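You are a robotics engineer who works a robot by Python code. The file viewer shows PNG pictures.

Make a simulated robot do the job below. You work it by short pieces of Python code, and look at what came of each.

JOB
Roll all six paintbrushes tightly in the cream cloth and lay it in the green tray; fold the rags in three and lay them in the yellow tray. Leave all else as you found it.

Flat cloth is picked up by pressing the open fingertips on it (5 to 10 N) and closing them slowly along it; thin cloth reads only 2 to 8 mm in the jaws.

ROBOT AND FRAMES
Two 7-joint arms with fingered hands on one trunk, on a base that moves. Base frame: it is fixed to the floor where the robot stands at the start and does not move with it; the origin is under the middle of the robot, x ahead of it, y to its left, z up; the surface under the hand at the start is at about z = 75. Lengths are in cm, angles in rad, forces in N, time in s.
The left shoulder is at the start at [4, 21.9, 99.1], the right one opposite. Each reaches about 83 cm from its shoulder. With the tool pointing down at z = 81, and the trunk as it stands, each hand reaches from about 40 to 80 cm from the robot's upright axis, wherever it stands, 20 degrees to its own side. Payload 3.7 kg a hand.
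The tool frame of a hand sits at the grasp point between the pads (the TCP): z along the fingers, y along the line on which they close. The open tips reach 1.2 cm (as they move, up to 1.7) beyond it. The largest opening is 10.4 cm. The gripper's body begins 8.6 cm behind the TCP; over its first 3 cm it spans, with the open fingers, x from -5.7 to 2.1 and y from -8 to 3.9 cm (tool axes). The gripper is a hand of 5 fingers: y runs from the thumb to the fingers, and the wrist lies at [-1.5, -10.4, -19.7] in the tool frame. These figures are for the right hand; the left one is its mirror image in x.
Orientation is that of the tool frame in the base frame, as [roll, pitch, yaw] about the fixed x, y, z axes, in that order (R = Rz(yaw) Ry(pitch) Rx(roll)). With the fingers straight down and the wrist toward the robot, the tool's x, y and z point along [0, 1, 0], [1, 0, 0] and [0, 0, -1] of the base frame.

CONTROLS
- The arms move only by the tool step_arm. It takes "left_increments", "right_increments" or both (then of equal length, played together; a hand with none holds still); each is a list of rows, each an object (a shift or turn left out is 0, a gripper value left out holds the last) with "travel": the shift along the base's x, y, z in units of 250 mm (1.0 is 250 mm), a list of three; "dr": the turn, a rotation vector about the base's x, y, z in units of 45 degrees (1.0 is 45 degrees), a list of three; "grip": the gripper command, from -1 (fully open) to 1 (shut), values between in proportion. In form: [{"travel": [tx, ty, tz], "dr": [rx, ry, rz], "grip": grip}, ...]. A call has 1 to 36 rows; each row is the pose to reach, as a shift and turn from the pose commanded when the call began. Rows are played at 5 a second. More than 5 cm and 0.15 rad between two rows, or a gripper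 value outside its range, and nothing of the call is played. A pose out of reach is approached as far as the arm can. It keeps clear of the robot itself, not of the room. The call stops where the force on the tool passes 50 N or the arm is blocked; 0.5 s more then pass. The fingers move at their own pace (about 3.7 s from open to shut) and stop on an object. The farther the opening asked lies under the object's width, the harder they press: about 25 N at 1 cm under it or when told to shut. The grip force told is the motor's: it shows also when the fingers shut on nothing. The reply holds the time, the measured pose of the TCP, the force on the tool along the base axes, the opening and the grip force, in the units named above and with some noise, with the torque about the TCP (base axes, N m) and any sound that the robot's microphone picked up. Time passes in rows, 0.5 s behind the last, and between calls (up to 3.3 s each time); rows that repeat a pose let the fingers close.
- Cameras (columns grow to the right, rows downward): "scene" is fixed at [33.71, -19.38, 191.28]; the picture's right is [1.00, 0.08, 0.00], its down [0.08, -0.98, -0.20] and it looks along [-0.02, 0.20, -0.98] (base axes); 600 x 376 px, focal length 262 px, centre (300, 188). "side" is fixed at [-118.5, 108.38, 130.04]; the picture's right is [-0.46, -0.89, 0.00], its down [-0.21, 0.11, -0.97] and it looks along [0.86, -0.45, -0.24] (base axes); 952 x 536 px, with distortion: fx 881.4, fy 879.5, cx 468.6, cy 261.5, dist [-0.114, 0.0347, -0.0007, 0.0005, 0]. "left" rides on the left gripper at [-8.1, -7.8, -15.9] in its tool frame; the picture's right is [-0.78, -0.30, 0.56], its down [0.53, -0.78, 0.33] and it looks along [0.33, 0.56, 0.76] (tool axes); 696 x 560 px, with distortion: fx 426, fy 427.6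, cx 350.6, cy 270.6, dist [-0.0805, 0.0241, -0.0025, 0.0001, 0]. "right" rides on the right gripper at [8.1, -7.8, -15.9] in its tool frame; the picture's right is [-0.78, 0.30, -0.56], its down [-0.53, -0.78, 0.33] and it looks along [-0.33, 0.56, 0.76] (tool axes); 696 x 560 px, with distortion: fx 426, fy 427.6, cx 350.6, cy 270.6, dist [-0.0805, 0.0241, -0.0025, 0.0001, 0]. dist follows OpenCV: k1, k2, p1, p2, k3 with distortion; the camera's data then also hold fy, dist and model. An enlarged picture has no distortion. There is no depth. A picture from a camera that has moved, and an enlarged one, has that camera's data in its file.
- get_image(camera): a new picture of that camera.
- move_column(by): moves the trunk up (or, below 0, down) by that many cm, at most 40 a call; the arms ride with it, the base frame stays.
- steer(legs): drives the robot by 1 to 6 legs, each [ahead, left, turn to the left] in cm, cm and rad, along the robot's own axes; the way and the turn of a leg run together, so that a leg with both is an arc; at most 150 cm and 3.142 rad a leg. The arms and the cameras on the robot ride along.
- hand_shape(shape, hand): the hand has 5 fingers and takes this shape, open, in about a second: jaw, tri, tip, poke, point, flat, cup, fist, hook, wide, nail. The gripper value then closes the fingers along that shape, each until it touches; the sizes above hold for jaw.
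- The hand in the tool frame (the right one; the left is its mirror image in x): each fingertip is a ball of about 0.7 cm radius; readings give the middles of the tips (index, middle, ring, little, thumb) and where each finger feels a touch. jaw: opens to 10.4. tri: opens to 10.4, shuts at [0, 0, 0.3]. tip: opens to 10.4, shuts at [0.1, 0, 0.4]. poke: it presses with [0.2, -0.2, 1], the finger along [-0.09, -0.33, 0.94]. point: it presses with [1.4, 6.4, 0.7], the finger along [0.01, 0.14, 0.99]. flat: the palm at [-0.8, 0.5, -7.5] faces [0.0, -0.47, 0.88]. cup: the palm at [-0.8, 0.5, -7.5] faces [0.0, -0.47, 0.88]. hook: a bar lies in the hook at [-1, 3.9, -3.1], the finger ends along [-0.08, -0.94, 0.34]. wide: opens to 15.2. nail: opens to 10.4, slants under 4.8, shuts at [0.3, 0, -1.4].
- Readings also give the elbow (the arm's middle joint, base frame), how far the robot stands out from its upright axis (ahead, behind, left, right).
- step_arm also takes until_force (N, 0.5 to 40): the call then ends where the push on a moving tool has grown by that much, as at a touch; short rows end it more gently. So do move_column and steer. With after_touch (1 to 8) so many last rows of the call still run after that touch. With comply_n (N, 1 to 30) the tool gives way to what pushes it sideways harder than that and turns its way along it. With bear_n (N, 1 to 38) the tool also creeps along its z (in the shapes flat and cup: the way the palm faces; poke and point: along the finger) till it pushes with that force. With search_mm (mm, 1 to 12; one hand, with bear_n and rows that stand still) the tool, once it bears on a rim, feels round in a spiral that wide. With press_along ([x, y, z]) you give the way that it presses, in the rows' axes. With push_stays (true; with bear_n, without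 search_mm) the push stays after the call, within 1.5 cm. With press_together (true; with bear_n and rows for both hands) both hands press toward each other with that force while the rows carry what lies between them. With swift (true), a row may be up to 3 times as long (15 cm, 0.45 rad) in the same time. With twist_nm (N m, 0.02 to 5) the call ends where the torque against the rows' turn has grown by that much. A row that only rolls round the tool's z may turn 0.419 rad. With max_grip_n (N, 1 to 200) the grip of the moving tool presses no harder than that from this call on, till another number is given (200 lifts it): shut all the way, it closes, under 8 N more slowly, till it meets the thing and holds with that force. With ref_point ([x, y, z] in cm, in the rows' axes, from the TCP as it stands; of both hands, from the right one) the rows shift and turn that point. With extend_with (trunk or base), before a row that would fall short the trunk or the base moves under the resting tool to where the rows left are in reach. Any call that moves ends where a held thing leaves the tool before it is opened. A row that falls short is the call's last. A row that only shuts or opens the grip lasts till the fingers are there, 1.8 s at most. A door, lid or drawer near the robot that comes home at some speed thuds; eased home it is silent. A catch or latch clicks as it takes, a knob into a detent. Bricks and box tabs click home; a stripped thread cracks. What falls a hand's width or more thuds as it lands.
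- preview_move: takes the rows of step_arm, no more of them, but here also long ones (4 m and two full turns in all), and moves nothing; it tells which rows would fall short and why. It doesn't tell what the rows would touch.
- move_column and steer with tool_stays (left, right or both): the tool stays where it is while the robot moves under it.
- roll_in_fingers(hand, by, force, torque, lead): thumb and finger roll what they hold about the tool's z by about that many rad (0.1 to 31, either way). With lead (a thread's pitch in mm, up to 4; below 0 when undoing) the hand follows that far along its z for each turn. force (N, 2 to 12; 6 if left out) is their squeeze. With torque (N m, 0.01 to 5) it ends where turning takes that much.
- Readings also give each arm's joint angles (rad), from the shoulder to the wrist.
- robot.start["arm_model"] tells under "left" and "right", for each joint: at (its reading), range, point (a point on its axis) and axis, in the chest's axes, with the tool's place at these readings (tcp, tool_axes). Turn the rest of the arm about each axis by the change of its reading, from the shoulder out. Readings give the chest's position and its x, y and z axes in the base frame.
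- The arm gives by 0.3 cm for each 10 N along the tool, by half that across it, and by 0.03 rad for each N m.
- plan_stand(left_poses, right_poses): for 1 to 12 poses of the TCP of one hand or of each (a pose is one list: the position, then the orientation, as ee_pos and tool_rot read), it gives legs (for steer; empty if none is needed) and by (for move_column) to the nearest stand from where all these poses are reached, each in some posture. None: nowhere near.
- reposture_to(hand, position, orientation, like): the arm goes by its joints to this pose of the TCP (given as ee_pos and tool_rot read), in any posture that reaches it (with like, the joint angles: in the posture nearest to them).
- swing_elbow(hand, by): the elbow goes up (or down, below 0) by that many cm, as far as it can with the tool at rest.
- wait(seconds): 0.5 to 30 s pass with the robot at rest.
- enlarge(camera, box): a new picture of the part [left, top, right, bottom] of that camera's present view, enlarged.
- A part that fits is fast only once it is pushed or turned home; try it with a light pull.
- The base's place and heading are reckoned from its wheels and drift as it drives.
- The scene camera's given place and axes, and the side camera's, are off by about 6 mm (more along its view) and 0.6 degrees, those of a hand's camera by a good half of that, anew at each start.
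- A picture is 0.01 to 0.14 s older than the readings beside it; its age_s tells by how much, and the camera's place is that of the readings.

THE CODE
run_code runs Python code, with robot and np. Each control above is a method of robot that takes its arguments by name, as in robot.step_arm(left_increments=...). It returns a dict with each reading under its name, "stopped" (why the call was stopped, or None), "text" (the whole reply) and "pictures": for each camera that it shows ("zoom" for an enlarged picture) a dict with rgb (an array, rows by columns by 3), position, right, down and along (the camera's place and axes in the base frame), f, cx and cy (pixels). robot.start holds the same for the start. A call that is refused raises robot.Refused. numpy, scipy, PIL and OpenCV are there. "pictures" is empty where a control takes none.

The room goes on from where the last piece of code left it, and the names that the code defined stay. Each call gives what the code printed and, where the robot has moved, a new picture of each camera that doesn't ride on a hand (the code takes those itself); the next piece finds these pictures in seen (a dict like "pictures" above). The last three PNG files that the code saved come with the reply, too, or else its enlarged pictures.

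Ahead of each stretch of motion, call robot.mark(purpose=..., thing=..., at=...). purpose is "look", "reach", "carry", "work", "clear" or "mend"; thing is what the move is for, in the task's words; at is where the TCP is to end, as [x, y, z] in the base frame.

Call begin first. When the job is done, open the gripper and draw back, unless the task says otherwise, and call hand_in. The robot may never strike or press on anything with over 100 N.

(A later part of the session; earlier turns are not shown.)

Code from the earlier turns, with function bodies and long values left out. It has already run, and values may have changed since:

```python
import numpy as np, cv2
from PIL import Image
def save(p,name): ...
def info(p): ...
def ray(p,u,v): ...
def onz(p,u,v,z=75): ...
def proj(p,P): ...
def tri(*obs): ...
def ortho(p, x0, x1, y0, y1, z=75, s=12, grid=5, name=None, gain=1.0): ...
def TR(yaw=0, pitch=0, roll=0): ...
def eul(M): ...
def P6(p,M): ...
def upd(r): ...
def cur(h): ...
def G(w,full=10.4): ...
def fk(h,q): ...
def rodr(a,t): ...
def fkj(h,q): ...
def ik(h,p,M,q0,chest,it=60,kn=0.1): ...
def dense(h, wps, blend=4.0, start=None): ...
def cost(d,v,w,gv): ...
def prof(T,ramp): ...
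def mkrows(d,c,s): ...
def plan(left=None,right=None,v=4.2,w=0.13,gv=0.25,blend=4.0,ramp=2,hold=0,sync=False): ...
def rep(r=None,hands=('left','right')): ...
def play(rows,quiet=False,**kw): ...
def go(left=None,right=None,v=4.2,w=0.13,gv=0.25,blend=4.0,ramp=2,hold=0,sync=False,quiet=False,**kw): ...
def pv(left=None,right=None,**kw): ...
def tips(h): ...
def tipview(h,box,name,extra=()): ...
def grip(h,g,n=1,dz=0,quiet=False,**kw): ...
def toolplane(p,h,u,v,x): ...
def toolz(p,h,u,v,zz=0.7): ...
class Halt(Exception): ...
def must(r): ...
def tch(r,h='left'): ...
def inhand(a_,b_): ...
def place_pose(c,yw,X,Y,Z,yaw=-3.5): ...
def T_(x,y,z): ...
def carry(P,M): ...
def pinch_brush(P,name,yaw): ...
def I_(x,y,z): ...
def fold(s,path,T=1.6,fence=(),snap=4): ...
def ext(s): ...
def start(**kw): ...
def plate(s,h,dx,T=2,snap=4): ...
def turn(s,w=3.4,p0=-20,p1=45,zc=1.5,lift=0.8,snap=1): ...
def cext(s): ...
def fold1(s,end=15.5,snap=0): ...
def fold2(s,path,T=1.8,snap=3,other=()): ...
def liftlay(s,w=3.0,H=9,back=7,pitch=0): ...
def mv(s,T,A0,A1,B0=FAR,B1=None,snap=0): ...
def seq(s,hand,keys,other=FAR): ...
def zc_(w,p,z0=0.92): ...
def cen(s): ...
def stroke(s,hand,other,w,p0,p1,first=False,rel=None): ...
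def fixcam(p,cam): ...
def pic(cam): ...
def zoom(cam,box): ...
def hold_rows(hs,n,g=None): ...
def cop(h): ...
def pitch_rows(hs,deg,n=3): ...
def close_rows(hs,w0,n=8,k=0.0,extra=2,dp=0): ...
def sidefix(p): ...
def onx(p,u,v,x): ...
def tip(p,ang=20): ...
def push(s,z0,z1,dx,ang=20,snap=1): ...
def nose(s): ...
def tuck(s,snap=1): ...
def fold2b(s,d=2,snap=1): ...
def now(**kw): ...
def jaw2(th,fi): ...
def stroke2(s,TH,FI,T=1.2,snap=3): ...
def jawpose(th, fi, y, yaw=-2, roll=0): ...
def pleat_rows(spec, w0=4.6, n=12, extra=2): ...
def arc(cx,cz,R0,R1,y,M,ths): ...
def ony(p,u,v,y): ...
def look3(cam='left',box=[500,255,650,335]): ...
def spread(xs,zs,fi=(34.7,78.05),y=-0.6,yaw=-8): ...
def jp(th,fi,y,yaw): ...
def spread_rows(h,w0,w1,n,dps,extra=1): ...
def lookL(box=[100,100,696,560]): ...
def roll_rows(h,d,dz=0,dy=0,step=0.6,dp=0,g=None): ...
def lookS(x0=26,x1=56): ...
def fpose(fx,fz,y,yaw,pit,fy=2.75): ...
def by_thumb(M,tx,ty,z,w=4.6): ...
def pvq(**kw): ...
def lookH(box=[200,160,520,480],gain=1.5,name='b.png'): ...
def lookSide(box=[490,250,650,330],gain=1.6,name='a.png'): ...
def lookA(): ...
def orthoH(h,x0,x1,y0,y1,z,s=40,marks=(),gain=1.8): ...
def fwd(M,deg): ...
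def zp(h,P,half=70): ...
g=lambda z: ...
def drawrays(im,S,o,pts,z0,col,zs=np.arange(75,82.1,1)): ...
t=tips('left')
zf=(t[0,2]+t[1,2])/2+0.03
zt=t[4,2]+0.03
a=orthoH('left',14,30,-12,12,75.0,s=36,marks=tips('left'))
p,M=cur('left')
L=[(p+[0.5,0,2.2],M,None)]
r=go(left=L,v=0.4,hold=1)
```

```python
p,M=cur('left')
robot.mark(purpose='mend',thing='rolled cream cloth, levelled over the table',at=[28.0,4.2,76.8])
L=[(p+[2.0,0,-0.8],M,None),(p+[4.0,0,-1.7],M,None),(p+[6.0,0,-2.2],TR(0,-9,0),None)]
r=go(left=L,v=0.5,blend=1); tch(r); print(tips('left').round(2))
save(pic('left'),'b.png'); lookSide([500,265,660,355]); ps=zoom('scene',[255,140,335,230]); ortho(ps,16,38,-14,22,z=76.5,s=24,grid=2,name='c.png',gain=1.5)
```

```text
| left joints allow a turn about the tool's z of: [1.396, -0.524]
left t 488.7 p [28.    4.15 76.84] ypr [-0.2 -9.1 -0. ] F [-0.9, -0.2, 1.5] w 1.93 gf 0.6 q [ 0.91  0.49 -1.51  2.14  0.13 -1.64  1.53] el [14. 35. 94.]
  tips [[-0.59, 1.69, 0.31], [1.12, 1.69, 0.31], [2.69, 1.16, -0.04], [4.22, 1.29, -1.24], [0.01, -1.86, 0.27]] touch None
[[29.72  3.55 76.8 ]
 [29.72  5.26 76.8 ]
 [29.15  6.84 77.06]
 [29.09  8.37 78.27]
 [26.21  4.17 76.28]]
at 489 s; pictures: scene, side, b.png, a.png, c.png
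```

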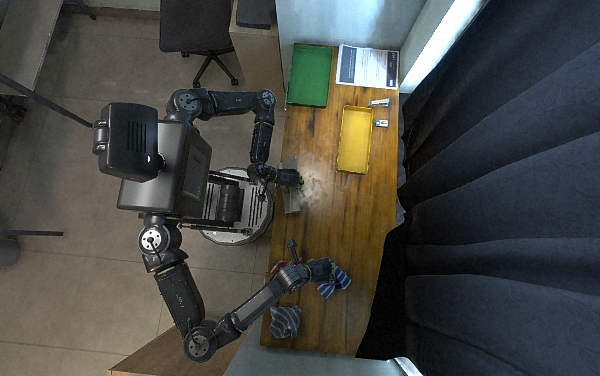

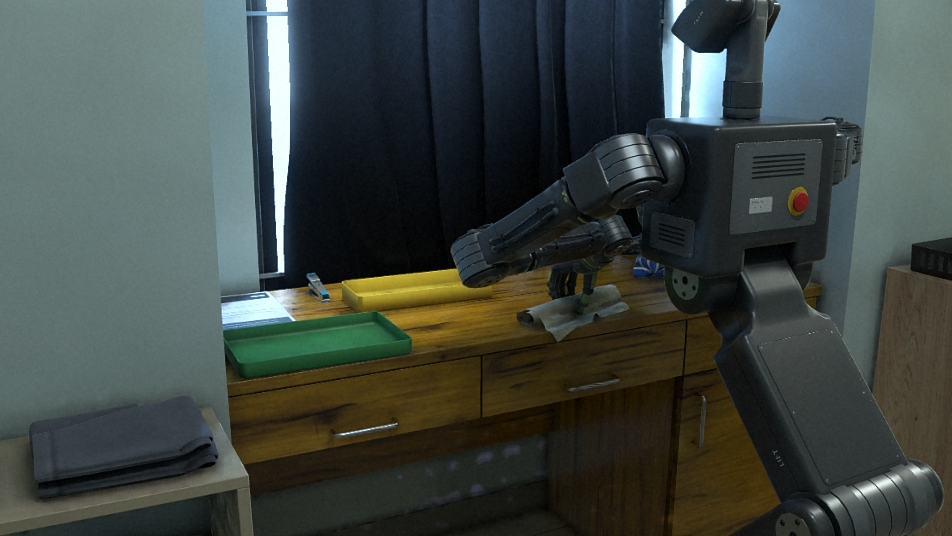

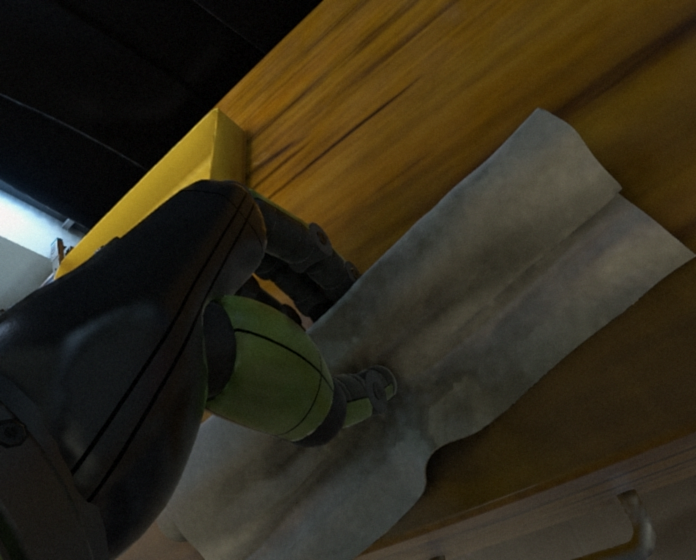

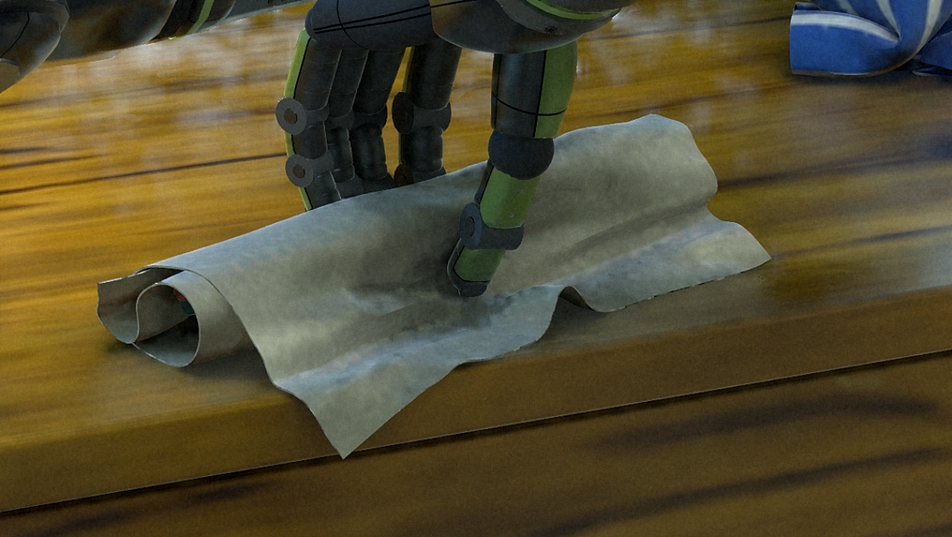

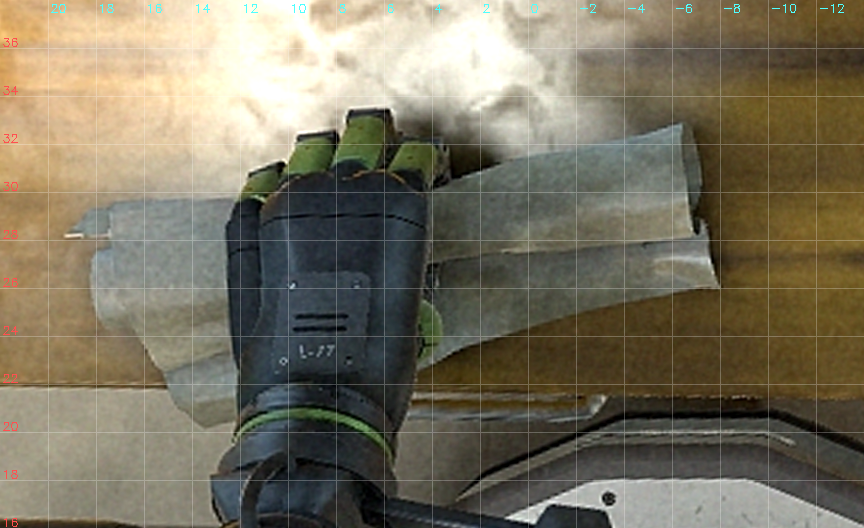

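```python
p,M=cur('left')
robot.mark(purpose='mend',thing='rolled cream cloth, firm hold',at=[28.0,4.2,76.8])
r=go(left=[(p,M,G(0.0))],gv=0.06,hold=3,max_grip_n=8); tch(r); print(tips('left').round(2))
save(pic('left'),'b.png'); lookSide([500,265,660,355])
```

```text
| left joints allow a turn about the tool's z of: [1.396, -0.524]
left t 492.6 p [27.99  4.15 76.8 ] ypr [-0.3 -9.   0. ] F [0.1, 0.0, 1.0] w 1.82 gf 8.2 q [ 0.91  0.49 -1.51  2.14  0.13 -1.64  1.53] el [14. 35. 94.]
  tips [[-0.59, 1.69, 0.31], [1.13, 1.57, 0.32], [2.77, 1.29, 0.12], [4.22, 1.29, -1.24], [-0.11, -1.35, 0.18]] touch None
[[29.7   3.55 76.76]
 [29.6   5.27 76.73]
 [29.3   6.91 76.88]
 [29.09  8.36 78.23]
 [26.68  4.05 76.41]]
at 493 s; pictures: scene, side, b.png, a.png
```

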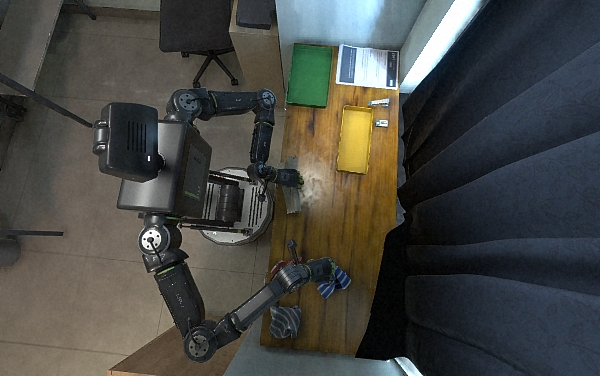

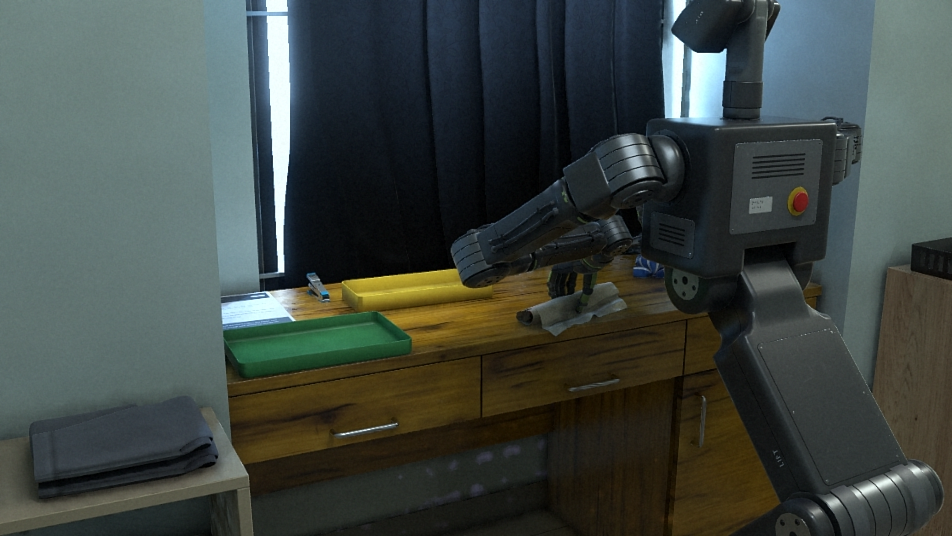

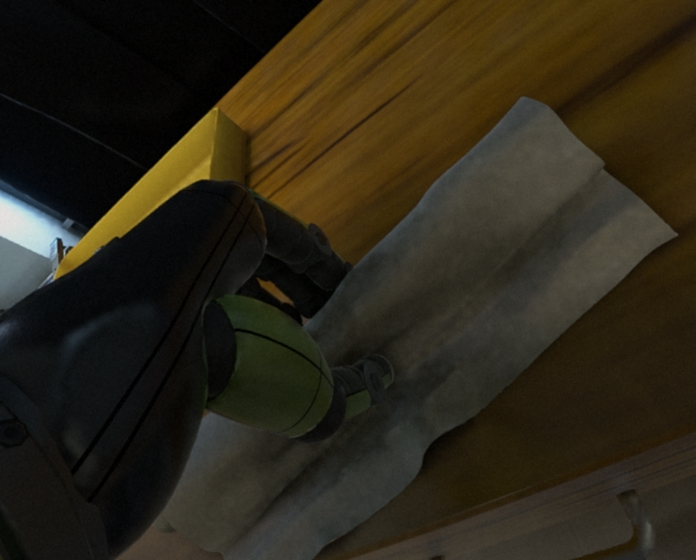

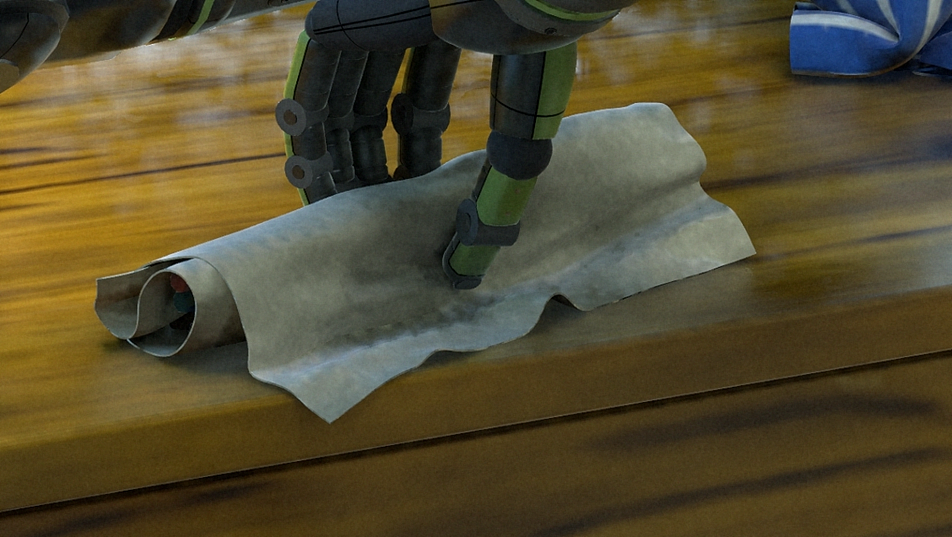

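```python
p,M=cur('left')
robot.mark(purpose='carry',thing='rolled cream cloth to the green tray',at=[30.5,59.5,77.5])
L=[(p+[0,0,0.8],TR(0,-9,4),None),(p+[0.5,0.5,2.8],TR(-2,-9,6),None)]
r=go(left=L,v=0.4,w=0.03,blend=0.5,hold=2); tch(r); print(tips('left').round(2))
save(pic('left'),'b.png'); lookSide([500,260,660,350])
```

```text
| left joints allow a turn about the tool's z of: [4.538, -0.349]
left t 495.3 p [28.46  4.67 79.62] ypr [-2. -9.  6.] F [-0.1, 0.0, -0.3] w 1.82 gf 7.8 q [ 0.97  0.45 -1.48  2.15  0.2  -1.77  1.44] el [15. 34. 95.]
  tips [[-0.59, 1.69, 0.31], [1.11, 1.43, 0.33], [2.77, 1.29, 0.12], [4.22, 1.29, -1.24], [-0.11, -1.35, 0.18]] touch None
[[30.17  4.06 79.52]
 [29.94  5.76 79.63]
 [29.8   7.39 79.99]
 [29.62  8.7  81.47]
 [27.15  4.63 79.22]]
at 496 s; pictures: scene, side, b.png, a.png
```

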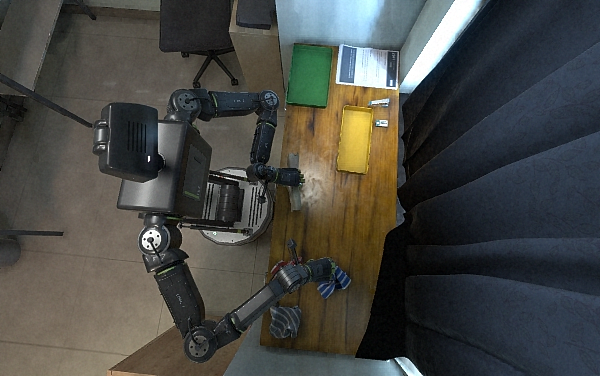

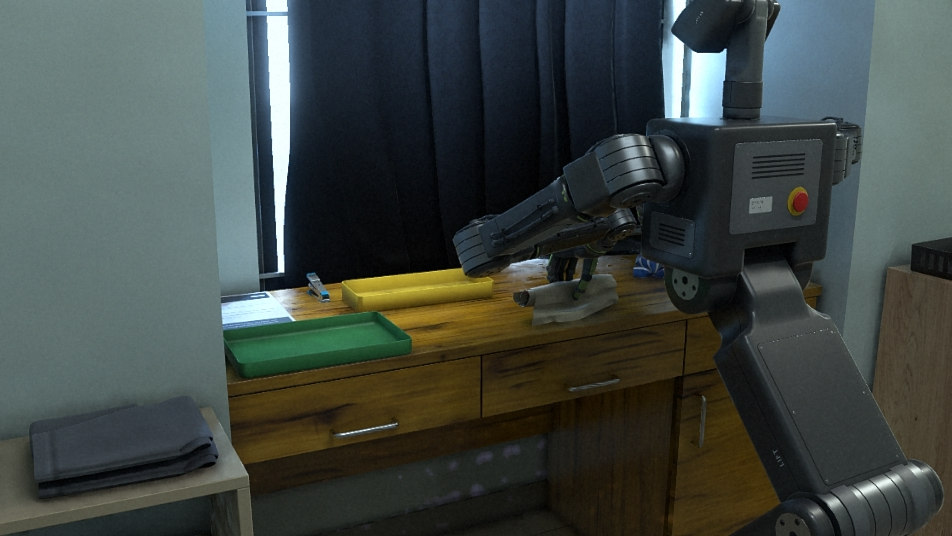

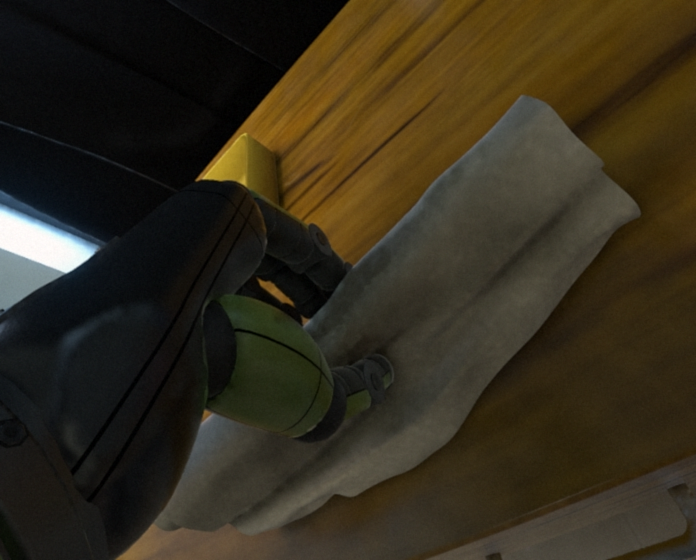

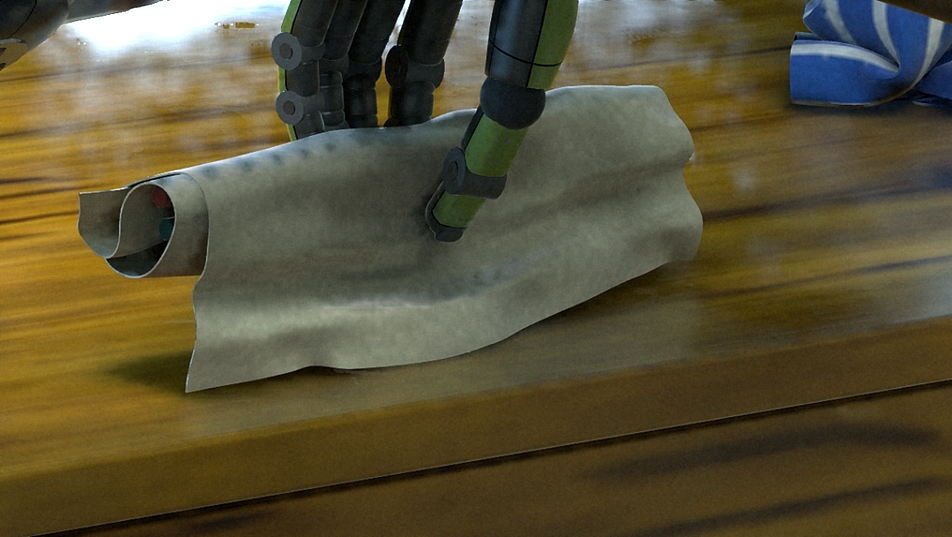

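```python
L=[(np.array([31.0,9.0,85.5]),TR(-4,-9,6),None),(np.array([40.0,40.0,87.0]),TR(-8,-9,6),None),(np.array([45.0,58.8,86.5]),TR(-10,-9,6),None)]
L2=[(np.array([45.0,58.8,82.6]),TR(-10,-9,6),None),(np.array([37.0,58.8,79.5]),TR(-10,-5,6),None),(np.array([32.0,58.8,78.0]),TR(-10,10,6),None),(np.array([32.0,58.8,77.5]),TR(-10,40,0),None)]
s=pvq(left=L+L2,v=3.5); print(s)
if 'every row' in s:
    r=go(left=L,v=2.6,blend=6,ramp=3); tch(r)
save(pic('left'),'b.png'); lookSide([200,230,440,380],1.4); ps=zoom('scene',[270,30,400,120]); ortho(ps,18,54,38,82,z=78,s=18,grid=2,name='c.png',gain=1.3)
```

```text
29 rows: every row is in reach
  | left joints allow a turn about the tool's z of: [0.349, -2.269]
left t 501.9 p [45.06 58.77 86.52] ypr [-9.9 -8.9  5.8] F [0.0, -0.2, -0.2] w 1.82 gf 8.0 q [ 1.14  1.16 -1.1   0.91  1.75 -0.78 -0.64] el [  4.  50. 106.]
  tips [[-0.59, 1.69, 0.31], [1.11, 1.43, 0.33], [2.77, 1.29, 0.12], [4.23, 1.36, -1.18], [-0.21, -1.42, 0.24]] touch None
at 502 s; pictures: scene, side, b.png, a.png, c.png
```

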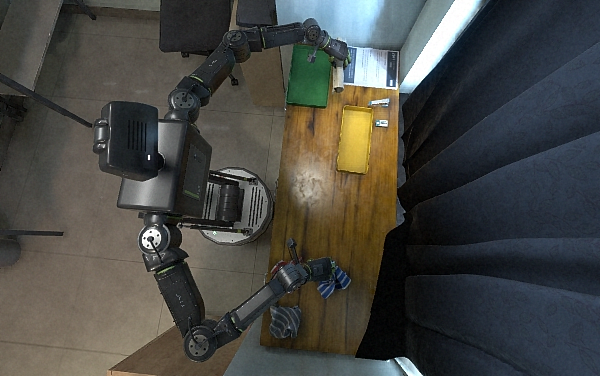

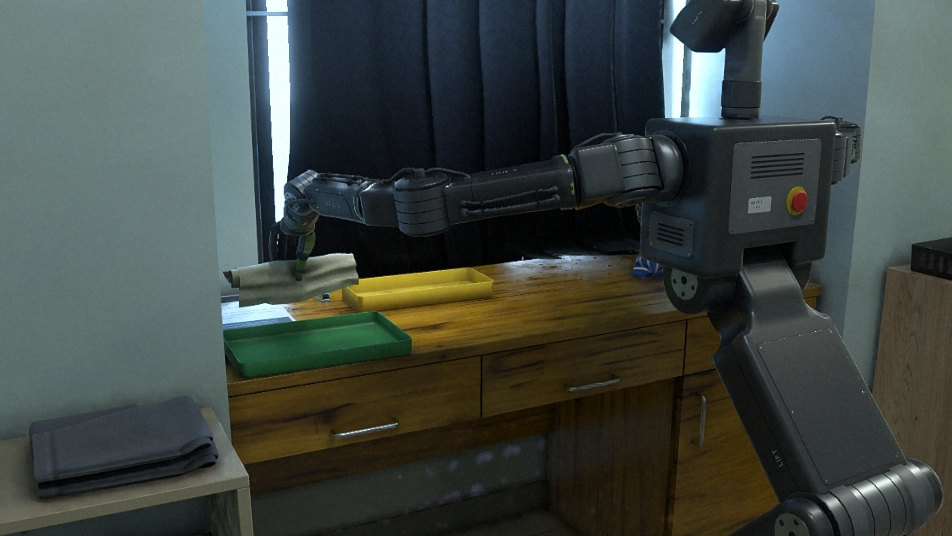

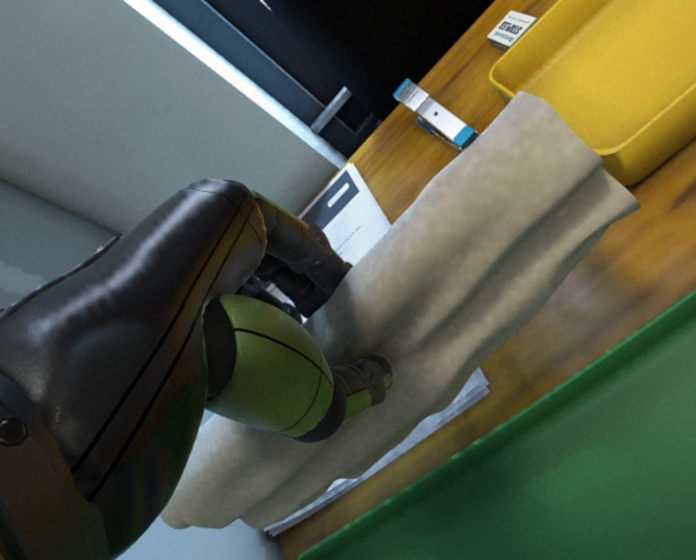

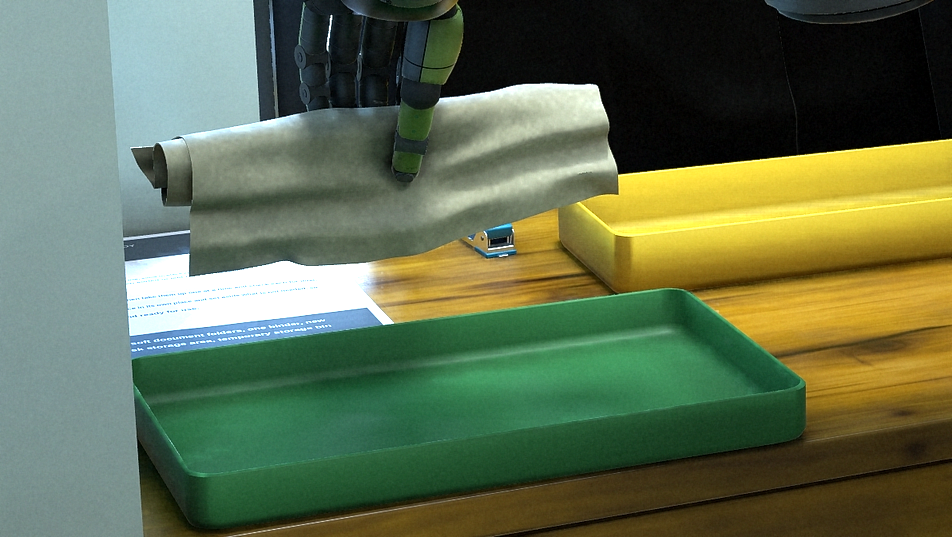

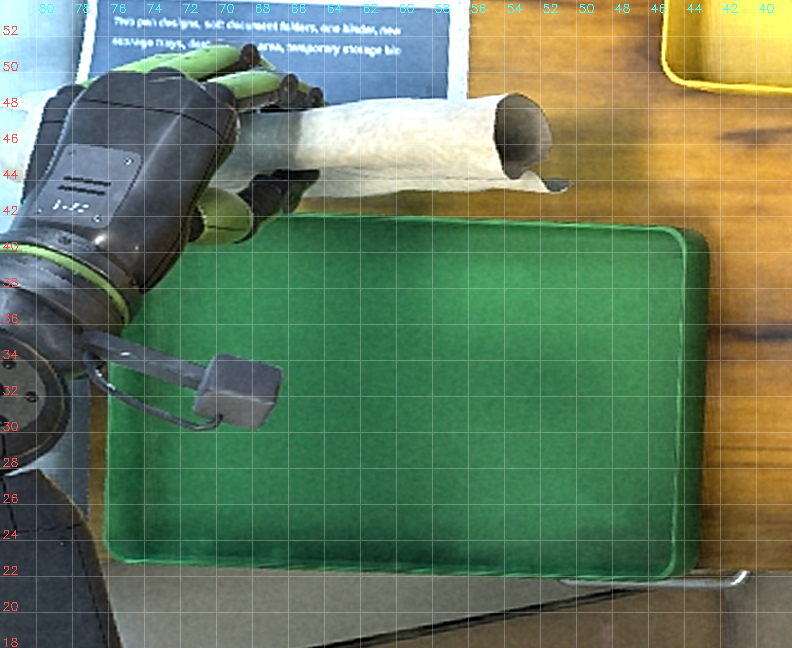

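```python
Y=59.2
L=[(np.array([44.7,Y,81.6]),TR(-13,-16,6),None),(np.array([43.0,Y,80.5]),TR(-13,-20,6),None),(np.array([40.3,Y,80.3]),TR(-13,-22,6),None),(np.array([38.5,Y,79.5]),TR(-13,-22,6),None),(np.array([37.3,Y,78.0]),TR(-13,-20,6),None),(np.array([34.5,Y,77.3]),TR(-13,-12,6),None)]
# keep the roll's axis fixed while pitching: pitch about the base y axis
Mref=TR(-13,-9,6)
L=[(p,fwd(Mref,d),None) for (p,_,_),d in zip(L,[-7,-11,-13,-13,-11,-3])]
s=pvq(left=L,v=1.0); print(s)
robot.mark(purpose='carry',thing='rolled cream cloth into the green tray',at=[31.5,Y,77.3])
if 'every row' in s:
    r=go(left=L,v=0.9,blend=0.8,until_force=4); tch(r)
save(pic('left'),'b.png'); lookSide([210,270,430,390],1.6); ps=zoom('scene',[270,30,400,120]); ortho(ps,18,50,38,82,z=76.5,s=18,grid=2,name='c.png',gain=1.3)
```

```text
19 rows: every row is in reach
  | left joints allow a turn about the tool's z of: [1.047, 0.0]
left t 509.0 p [34.48 59.16 77.36] ypr [-13.1 -12.1   6.6] F [0.0, -0.4, -0.2] w 1.82 gf 8.0 q [ 0.47  1.43 -0.87  1.23  2.29 -0.42 -1.05] el [ -5.  53. 107.]
  tips [[-0.59, 1.69, 0.31], [1.11, 1.43, 0.33], [2.77, 1.29, 0.12], [4.23, 1.36, -1.18], [-0.21, -1.42, 0.24]] touch None
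at 510 s; pictures: scene, side, b.png, a.png, c.png
```

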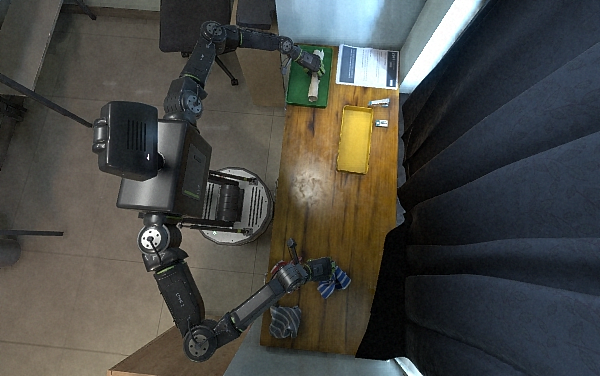

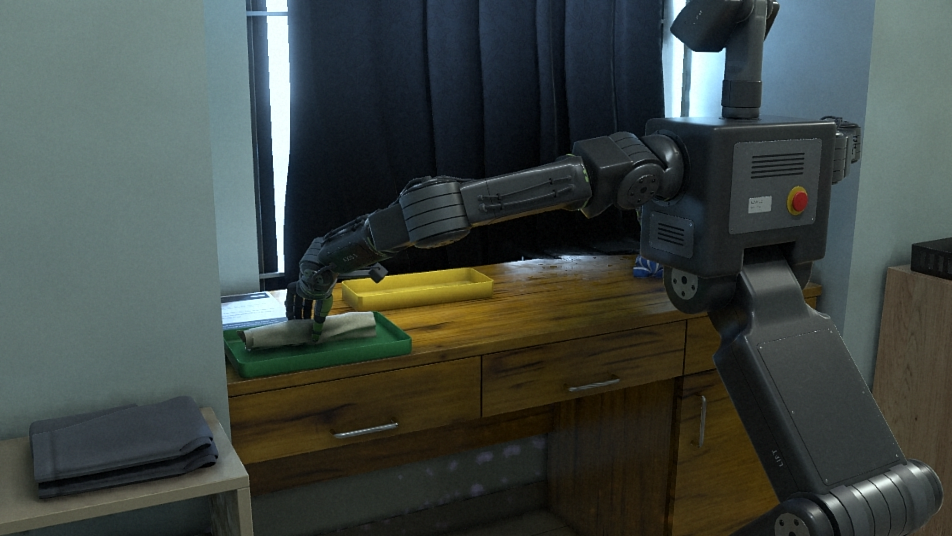

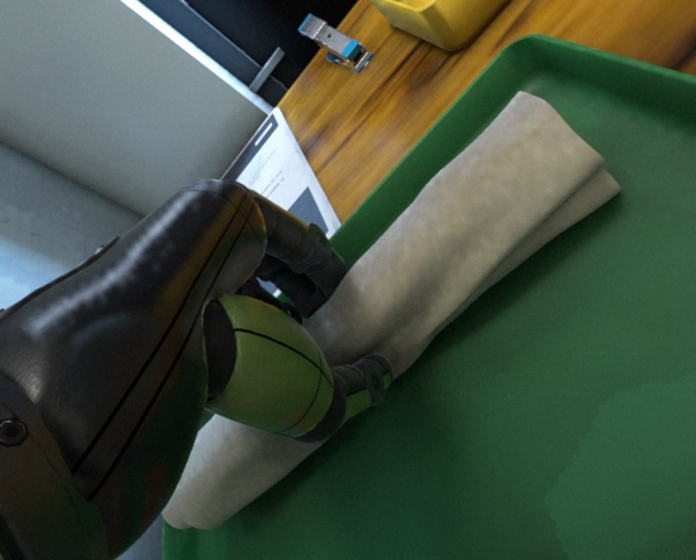

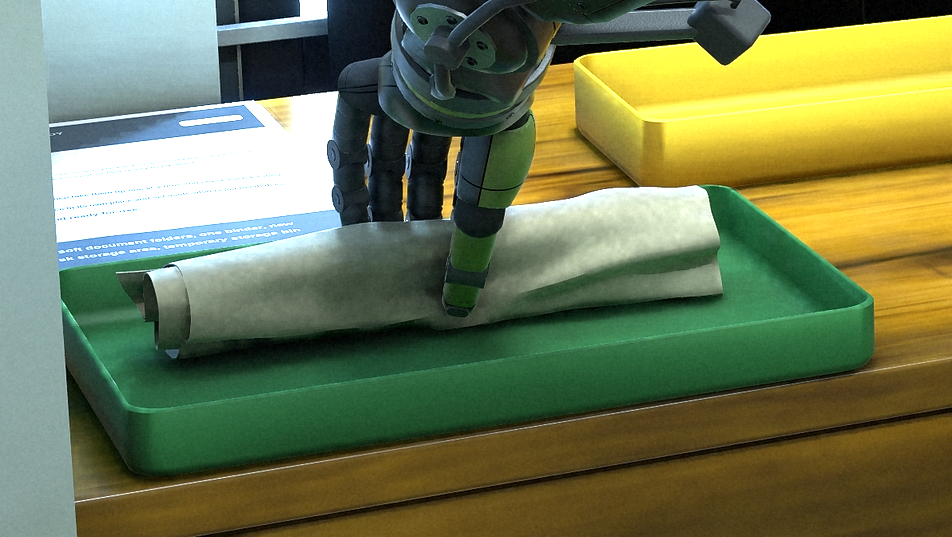

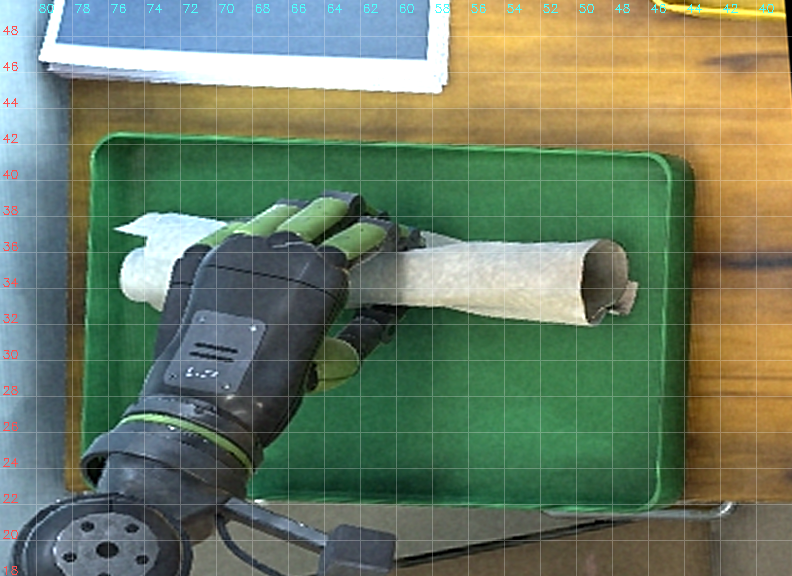

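```python
L=[(np.array([32.6,Y,76.9]),fwd(Mref,6),None),(np.array([32.3,Y,76.5]),fwd(Mref,17),None),(np.array([32.3,Y,75.8]),fwd(Mref,19),None)]
print(pvq(left=L,v=0.5))
r=go(left=L,v=0.5,w=0.06,blend=0.3,until_force=2.5); tch(r); print(tips('left').round(2))
save(pic('left'),'b.png'); lookSide([210,270,430,390],1.6); ps=zoom('scene',[270,30,400,120]); ortho(ps,18,50,38,82,z=76.5,s=18,grid=2,name='c.png',gain=1.3)
```

```text
9 rows: every row is in reach
STOPPED: stopped in row 5 (left hand): the force on the tool changed by as much as was asked; the commanded pose now lies on the row's line, as far along as the tool got
  | left joints allow a turn about the tool's z of: [0.873, 0.0]
  | stopped in row 5 (left hand): the force on the tool changed by as much as was asked; the commanded pose now lies on the row's line, as far along as the tool got
left t 511.2 p [33.36 59.23 77.06] ypr [-13.   -6.    5.3] F [-0.2, -0.4, 0.8] w 1.82 gf 7.9 q [ 0.56  1.42 -0.92  1.22  2.08 -0.53 -0.86] el [ -5.  53. 107.]
  tips [[-0.59, 1.69, 0.31], [1.11, 1.43, 0.33], [2.77, 1.29, 0.12], [4.23, 1.36, -1.18], [-0.21, -1.42, 0.24]] touch None
[[34.91 58.3  76.88]
 [35.02 60.01 76.99]
 [35.22 61.64 77.33]
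 [35.44 62.96 78.76]
 [31.97 59.36 76.65]]
at 511 s; pictures: scene, side, b.png, a.png, c.png
```

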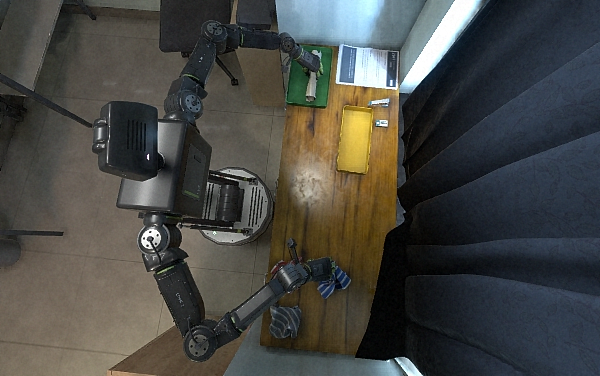

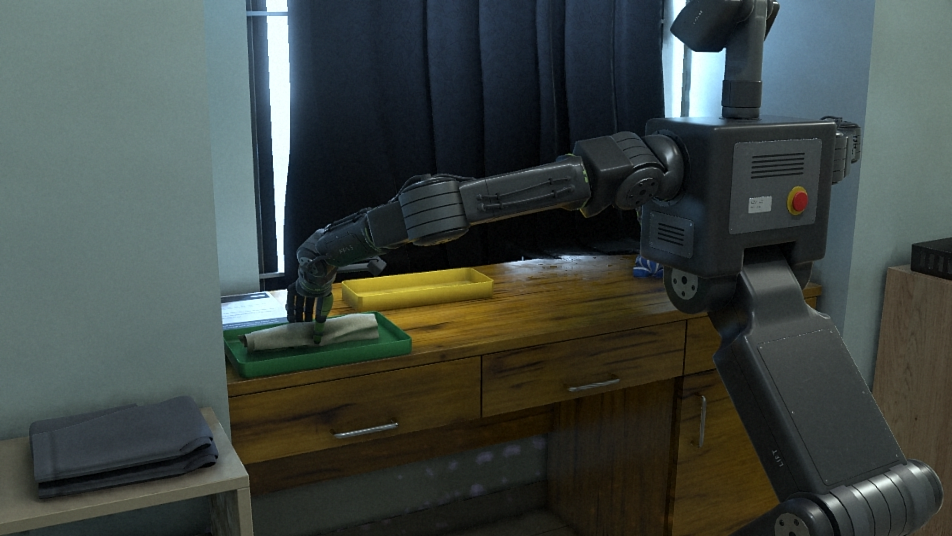

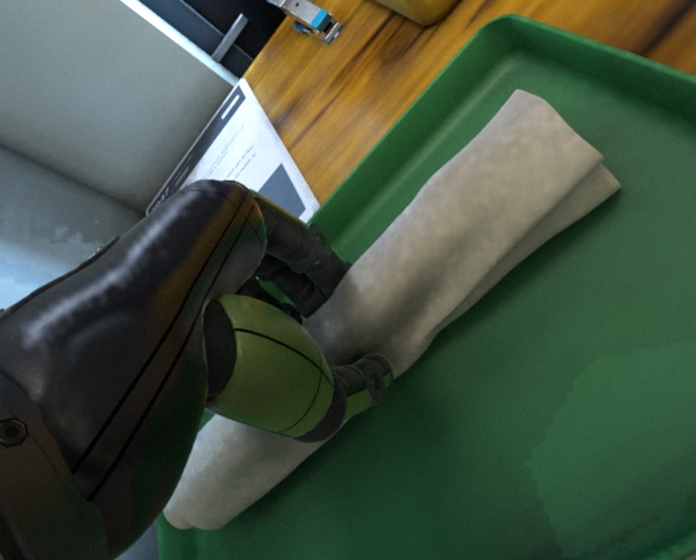

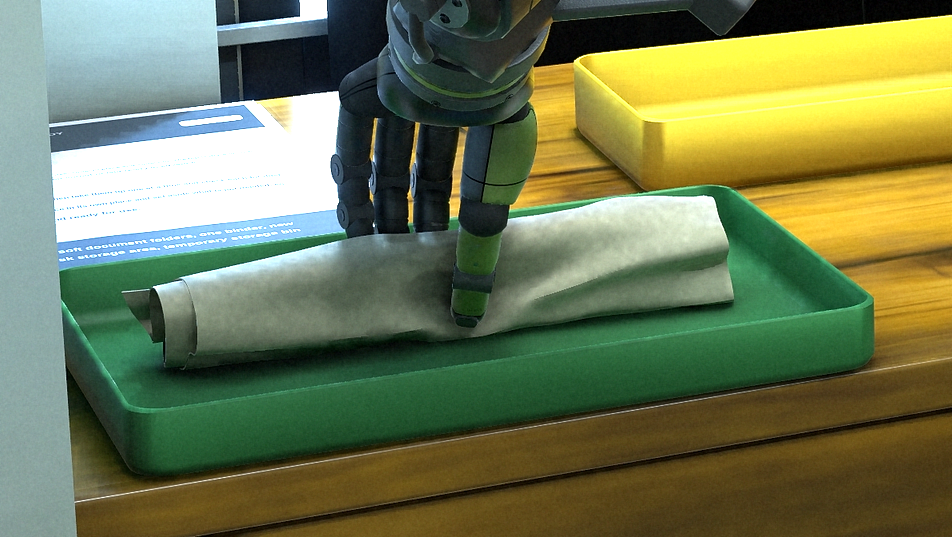

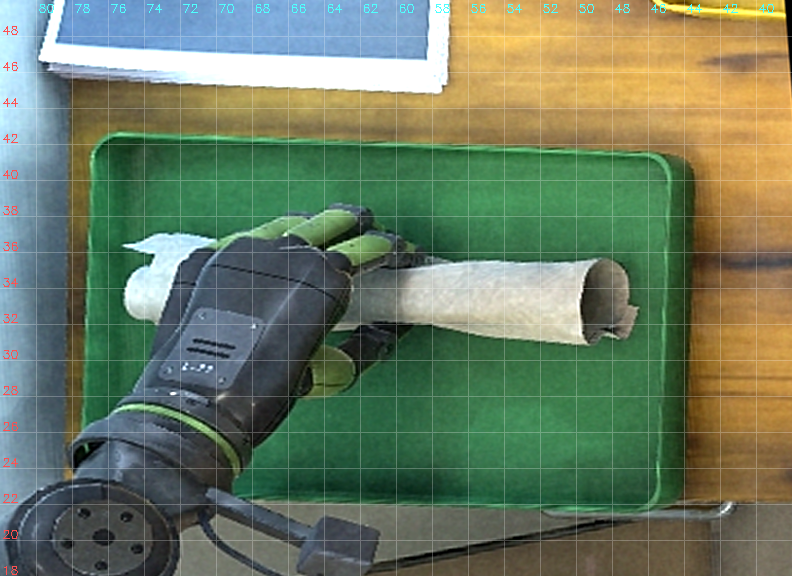

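```python
p,M=cur('left')
robot.mark(purpose='clear',thing='rolled cream cloth in the green tray',at=[33.4,59.2,77.0])
L=[(p+[0.05,0,-0.2],fwd(M,3),G(3.2)),(p+[0.1,0,-0.3],fwd(M,5),G(5.3))]
r=go(left=L,gv=0.05,blend=0.05,hold=1); tch(r); print(tips('left').round(2))
save(pic('left'),'b.png'); lookSide([210,270,430,390],1.6); ps=zoom('scene',[270,30,400,120]); ortho(ps,18,50,38,82,z=76.5,s=18,grid=2,name='c.png',gain=1.3)
```

```text
| left joints allow a turn about the tool's z of: [0.698, -0.175]
left t 516.1 p [33.56 59.2  76.78] ypr [-12.9  -0.9   4.2] F [0.0, -0.1, 0.4] w 5.24 gf 0.1 q [ 0.66  1.37 -0.94  1.16  1.92 -0.66 -0.74] el [ -3.  53. 106.]
  tips [[-0.62, 3.26, 0.36], [1.08, 3.3, 0.45], [2.83, 3.46, 0.02], [4.24, 3.6, -1.2], [-0.02, -3.53, 0.32]] touch None
[[36.61 57.89 76.43]
 [37.03 59.54 76.46]
 [37.56 61.18 77.02]
 [37.97 62.44 78.34]
 [30.12 59.99 76.4 ]]
at 516 s; pictures: scene, side, b.png, a.png, c.png
```

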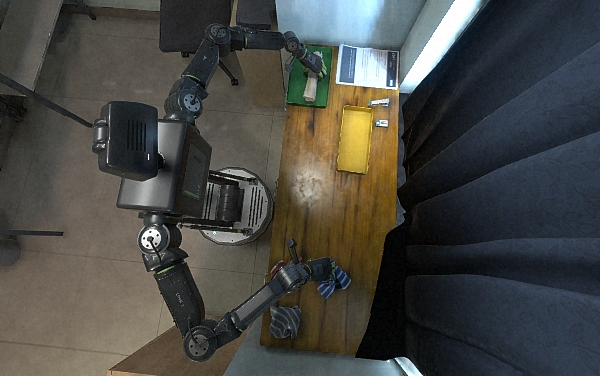

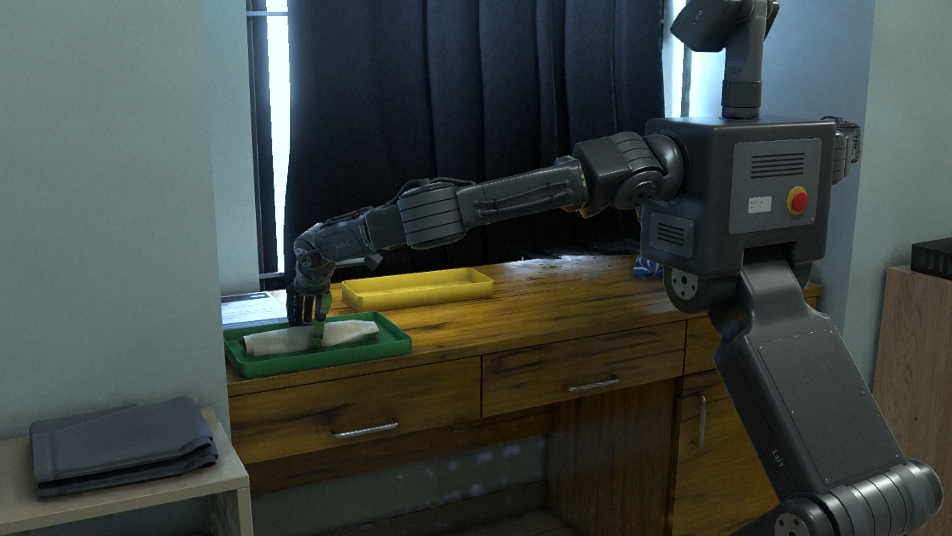

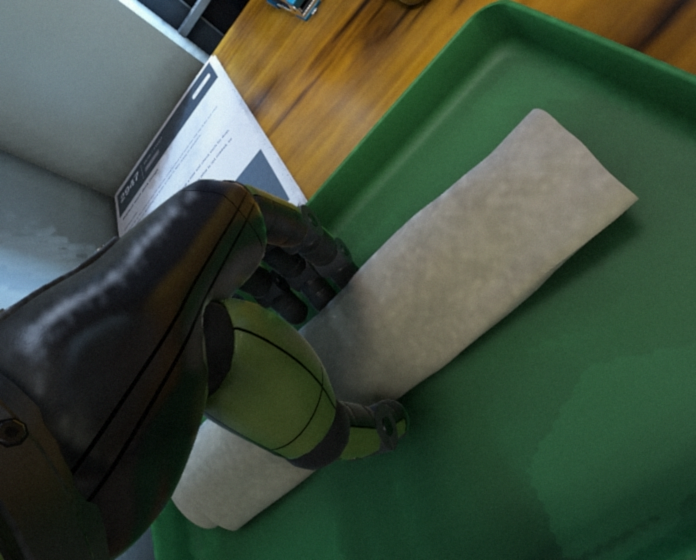

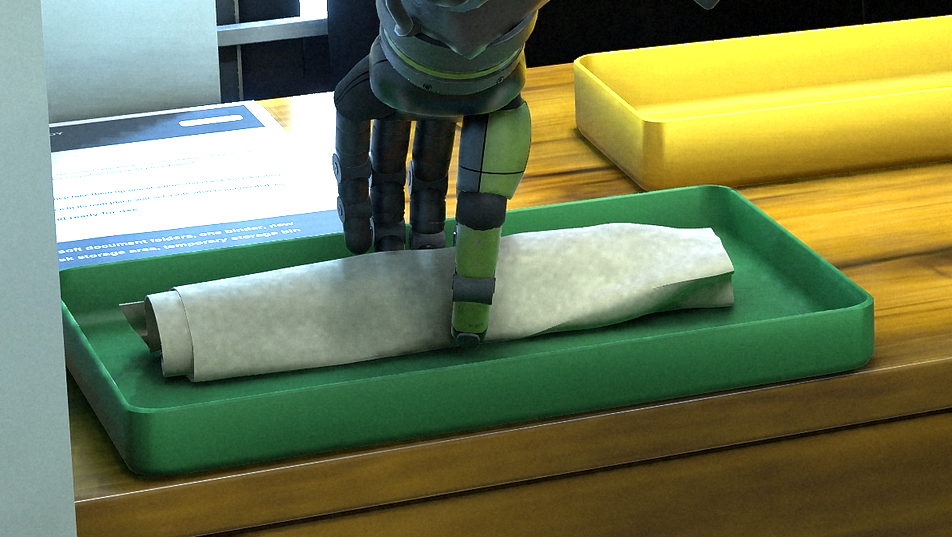

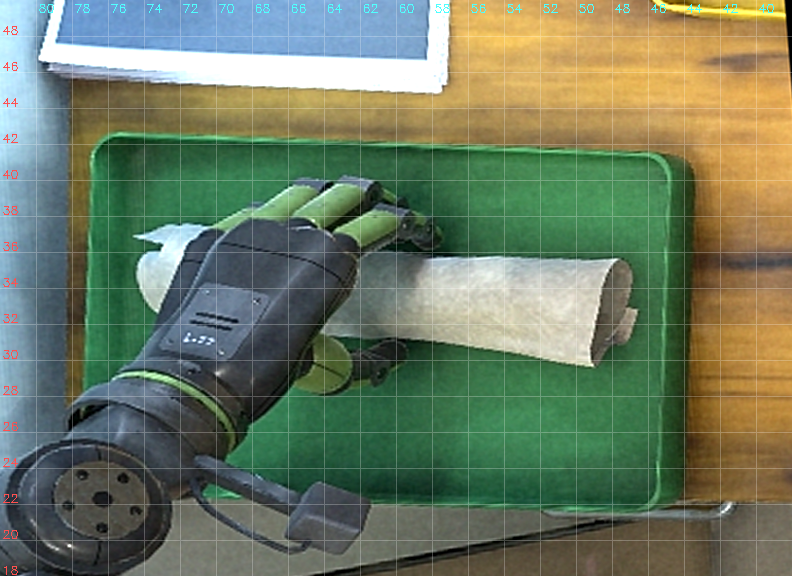

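```python
p,M=cur('left')
L=[(p+[0,0,2.0],M,G(6.2)),(p+[0.3,-1,7.0],TR(-13,0,2),None),(np.array([34.0,44.0,90.0]),TR(-12,0,0),G(5))]
robot.mark(purpose='clear',thing='rolled cream cloth in the green tray',at=[34,44,90])
r=go(left=L,v=2.4,blend=2)
lookSide([210,290,430,390],1.6); ps=zoom('scene',[275,35,365,115]); ortho(ps,20,46,42,80,z=76.5,s=24,grid=2,name='c.png',gain=1.3)
a=zoom('scene',[255,245,365,350]); Image.fromarray(np.hstack([np.clip(np.asarray(a['rgb']).astype(float)*1.8,0,255).astype(np.uint8)[:560],]) ).save('b.png')
```

```text
| left joints allow a turn about the tool's z of: [2.793, -3.142]
left t 519.0 p [33.93 43.98 90.04] ypr [-12.    0.4   0.1] F [0.2, 0.0, 0.3] w 4.97 gf 0.0 q [ 0.85  1.47 -0.84  1.76  1.47 -0.96  0.07] el [ -5.  53. 109.]
at 519 s; pictures: scene, side, a.png, c.png, b.png
```

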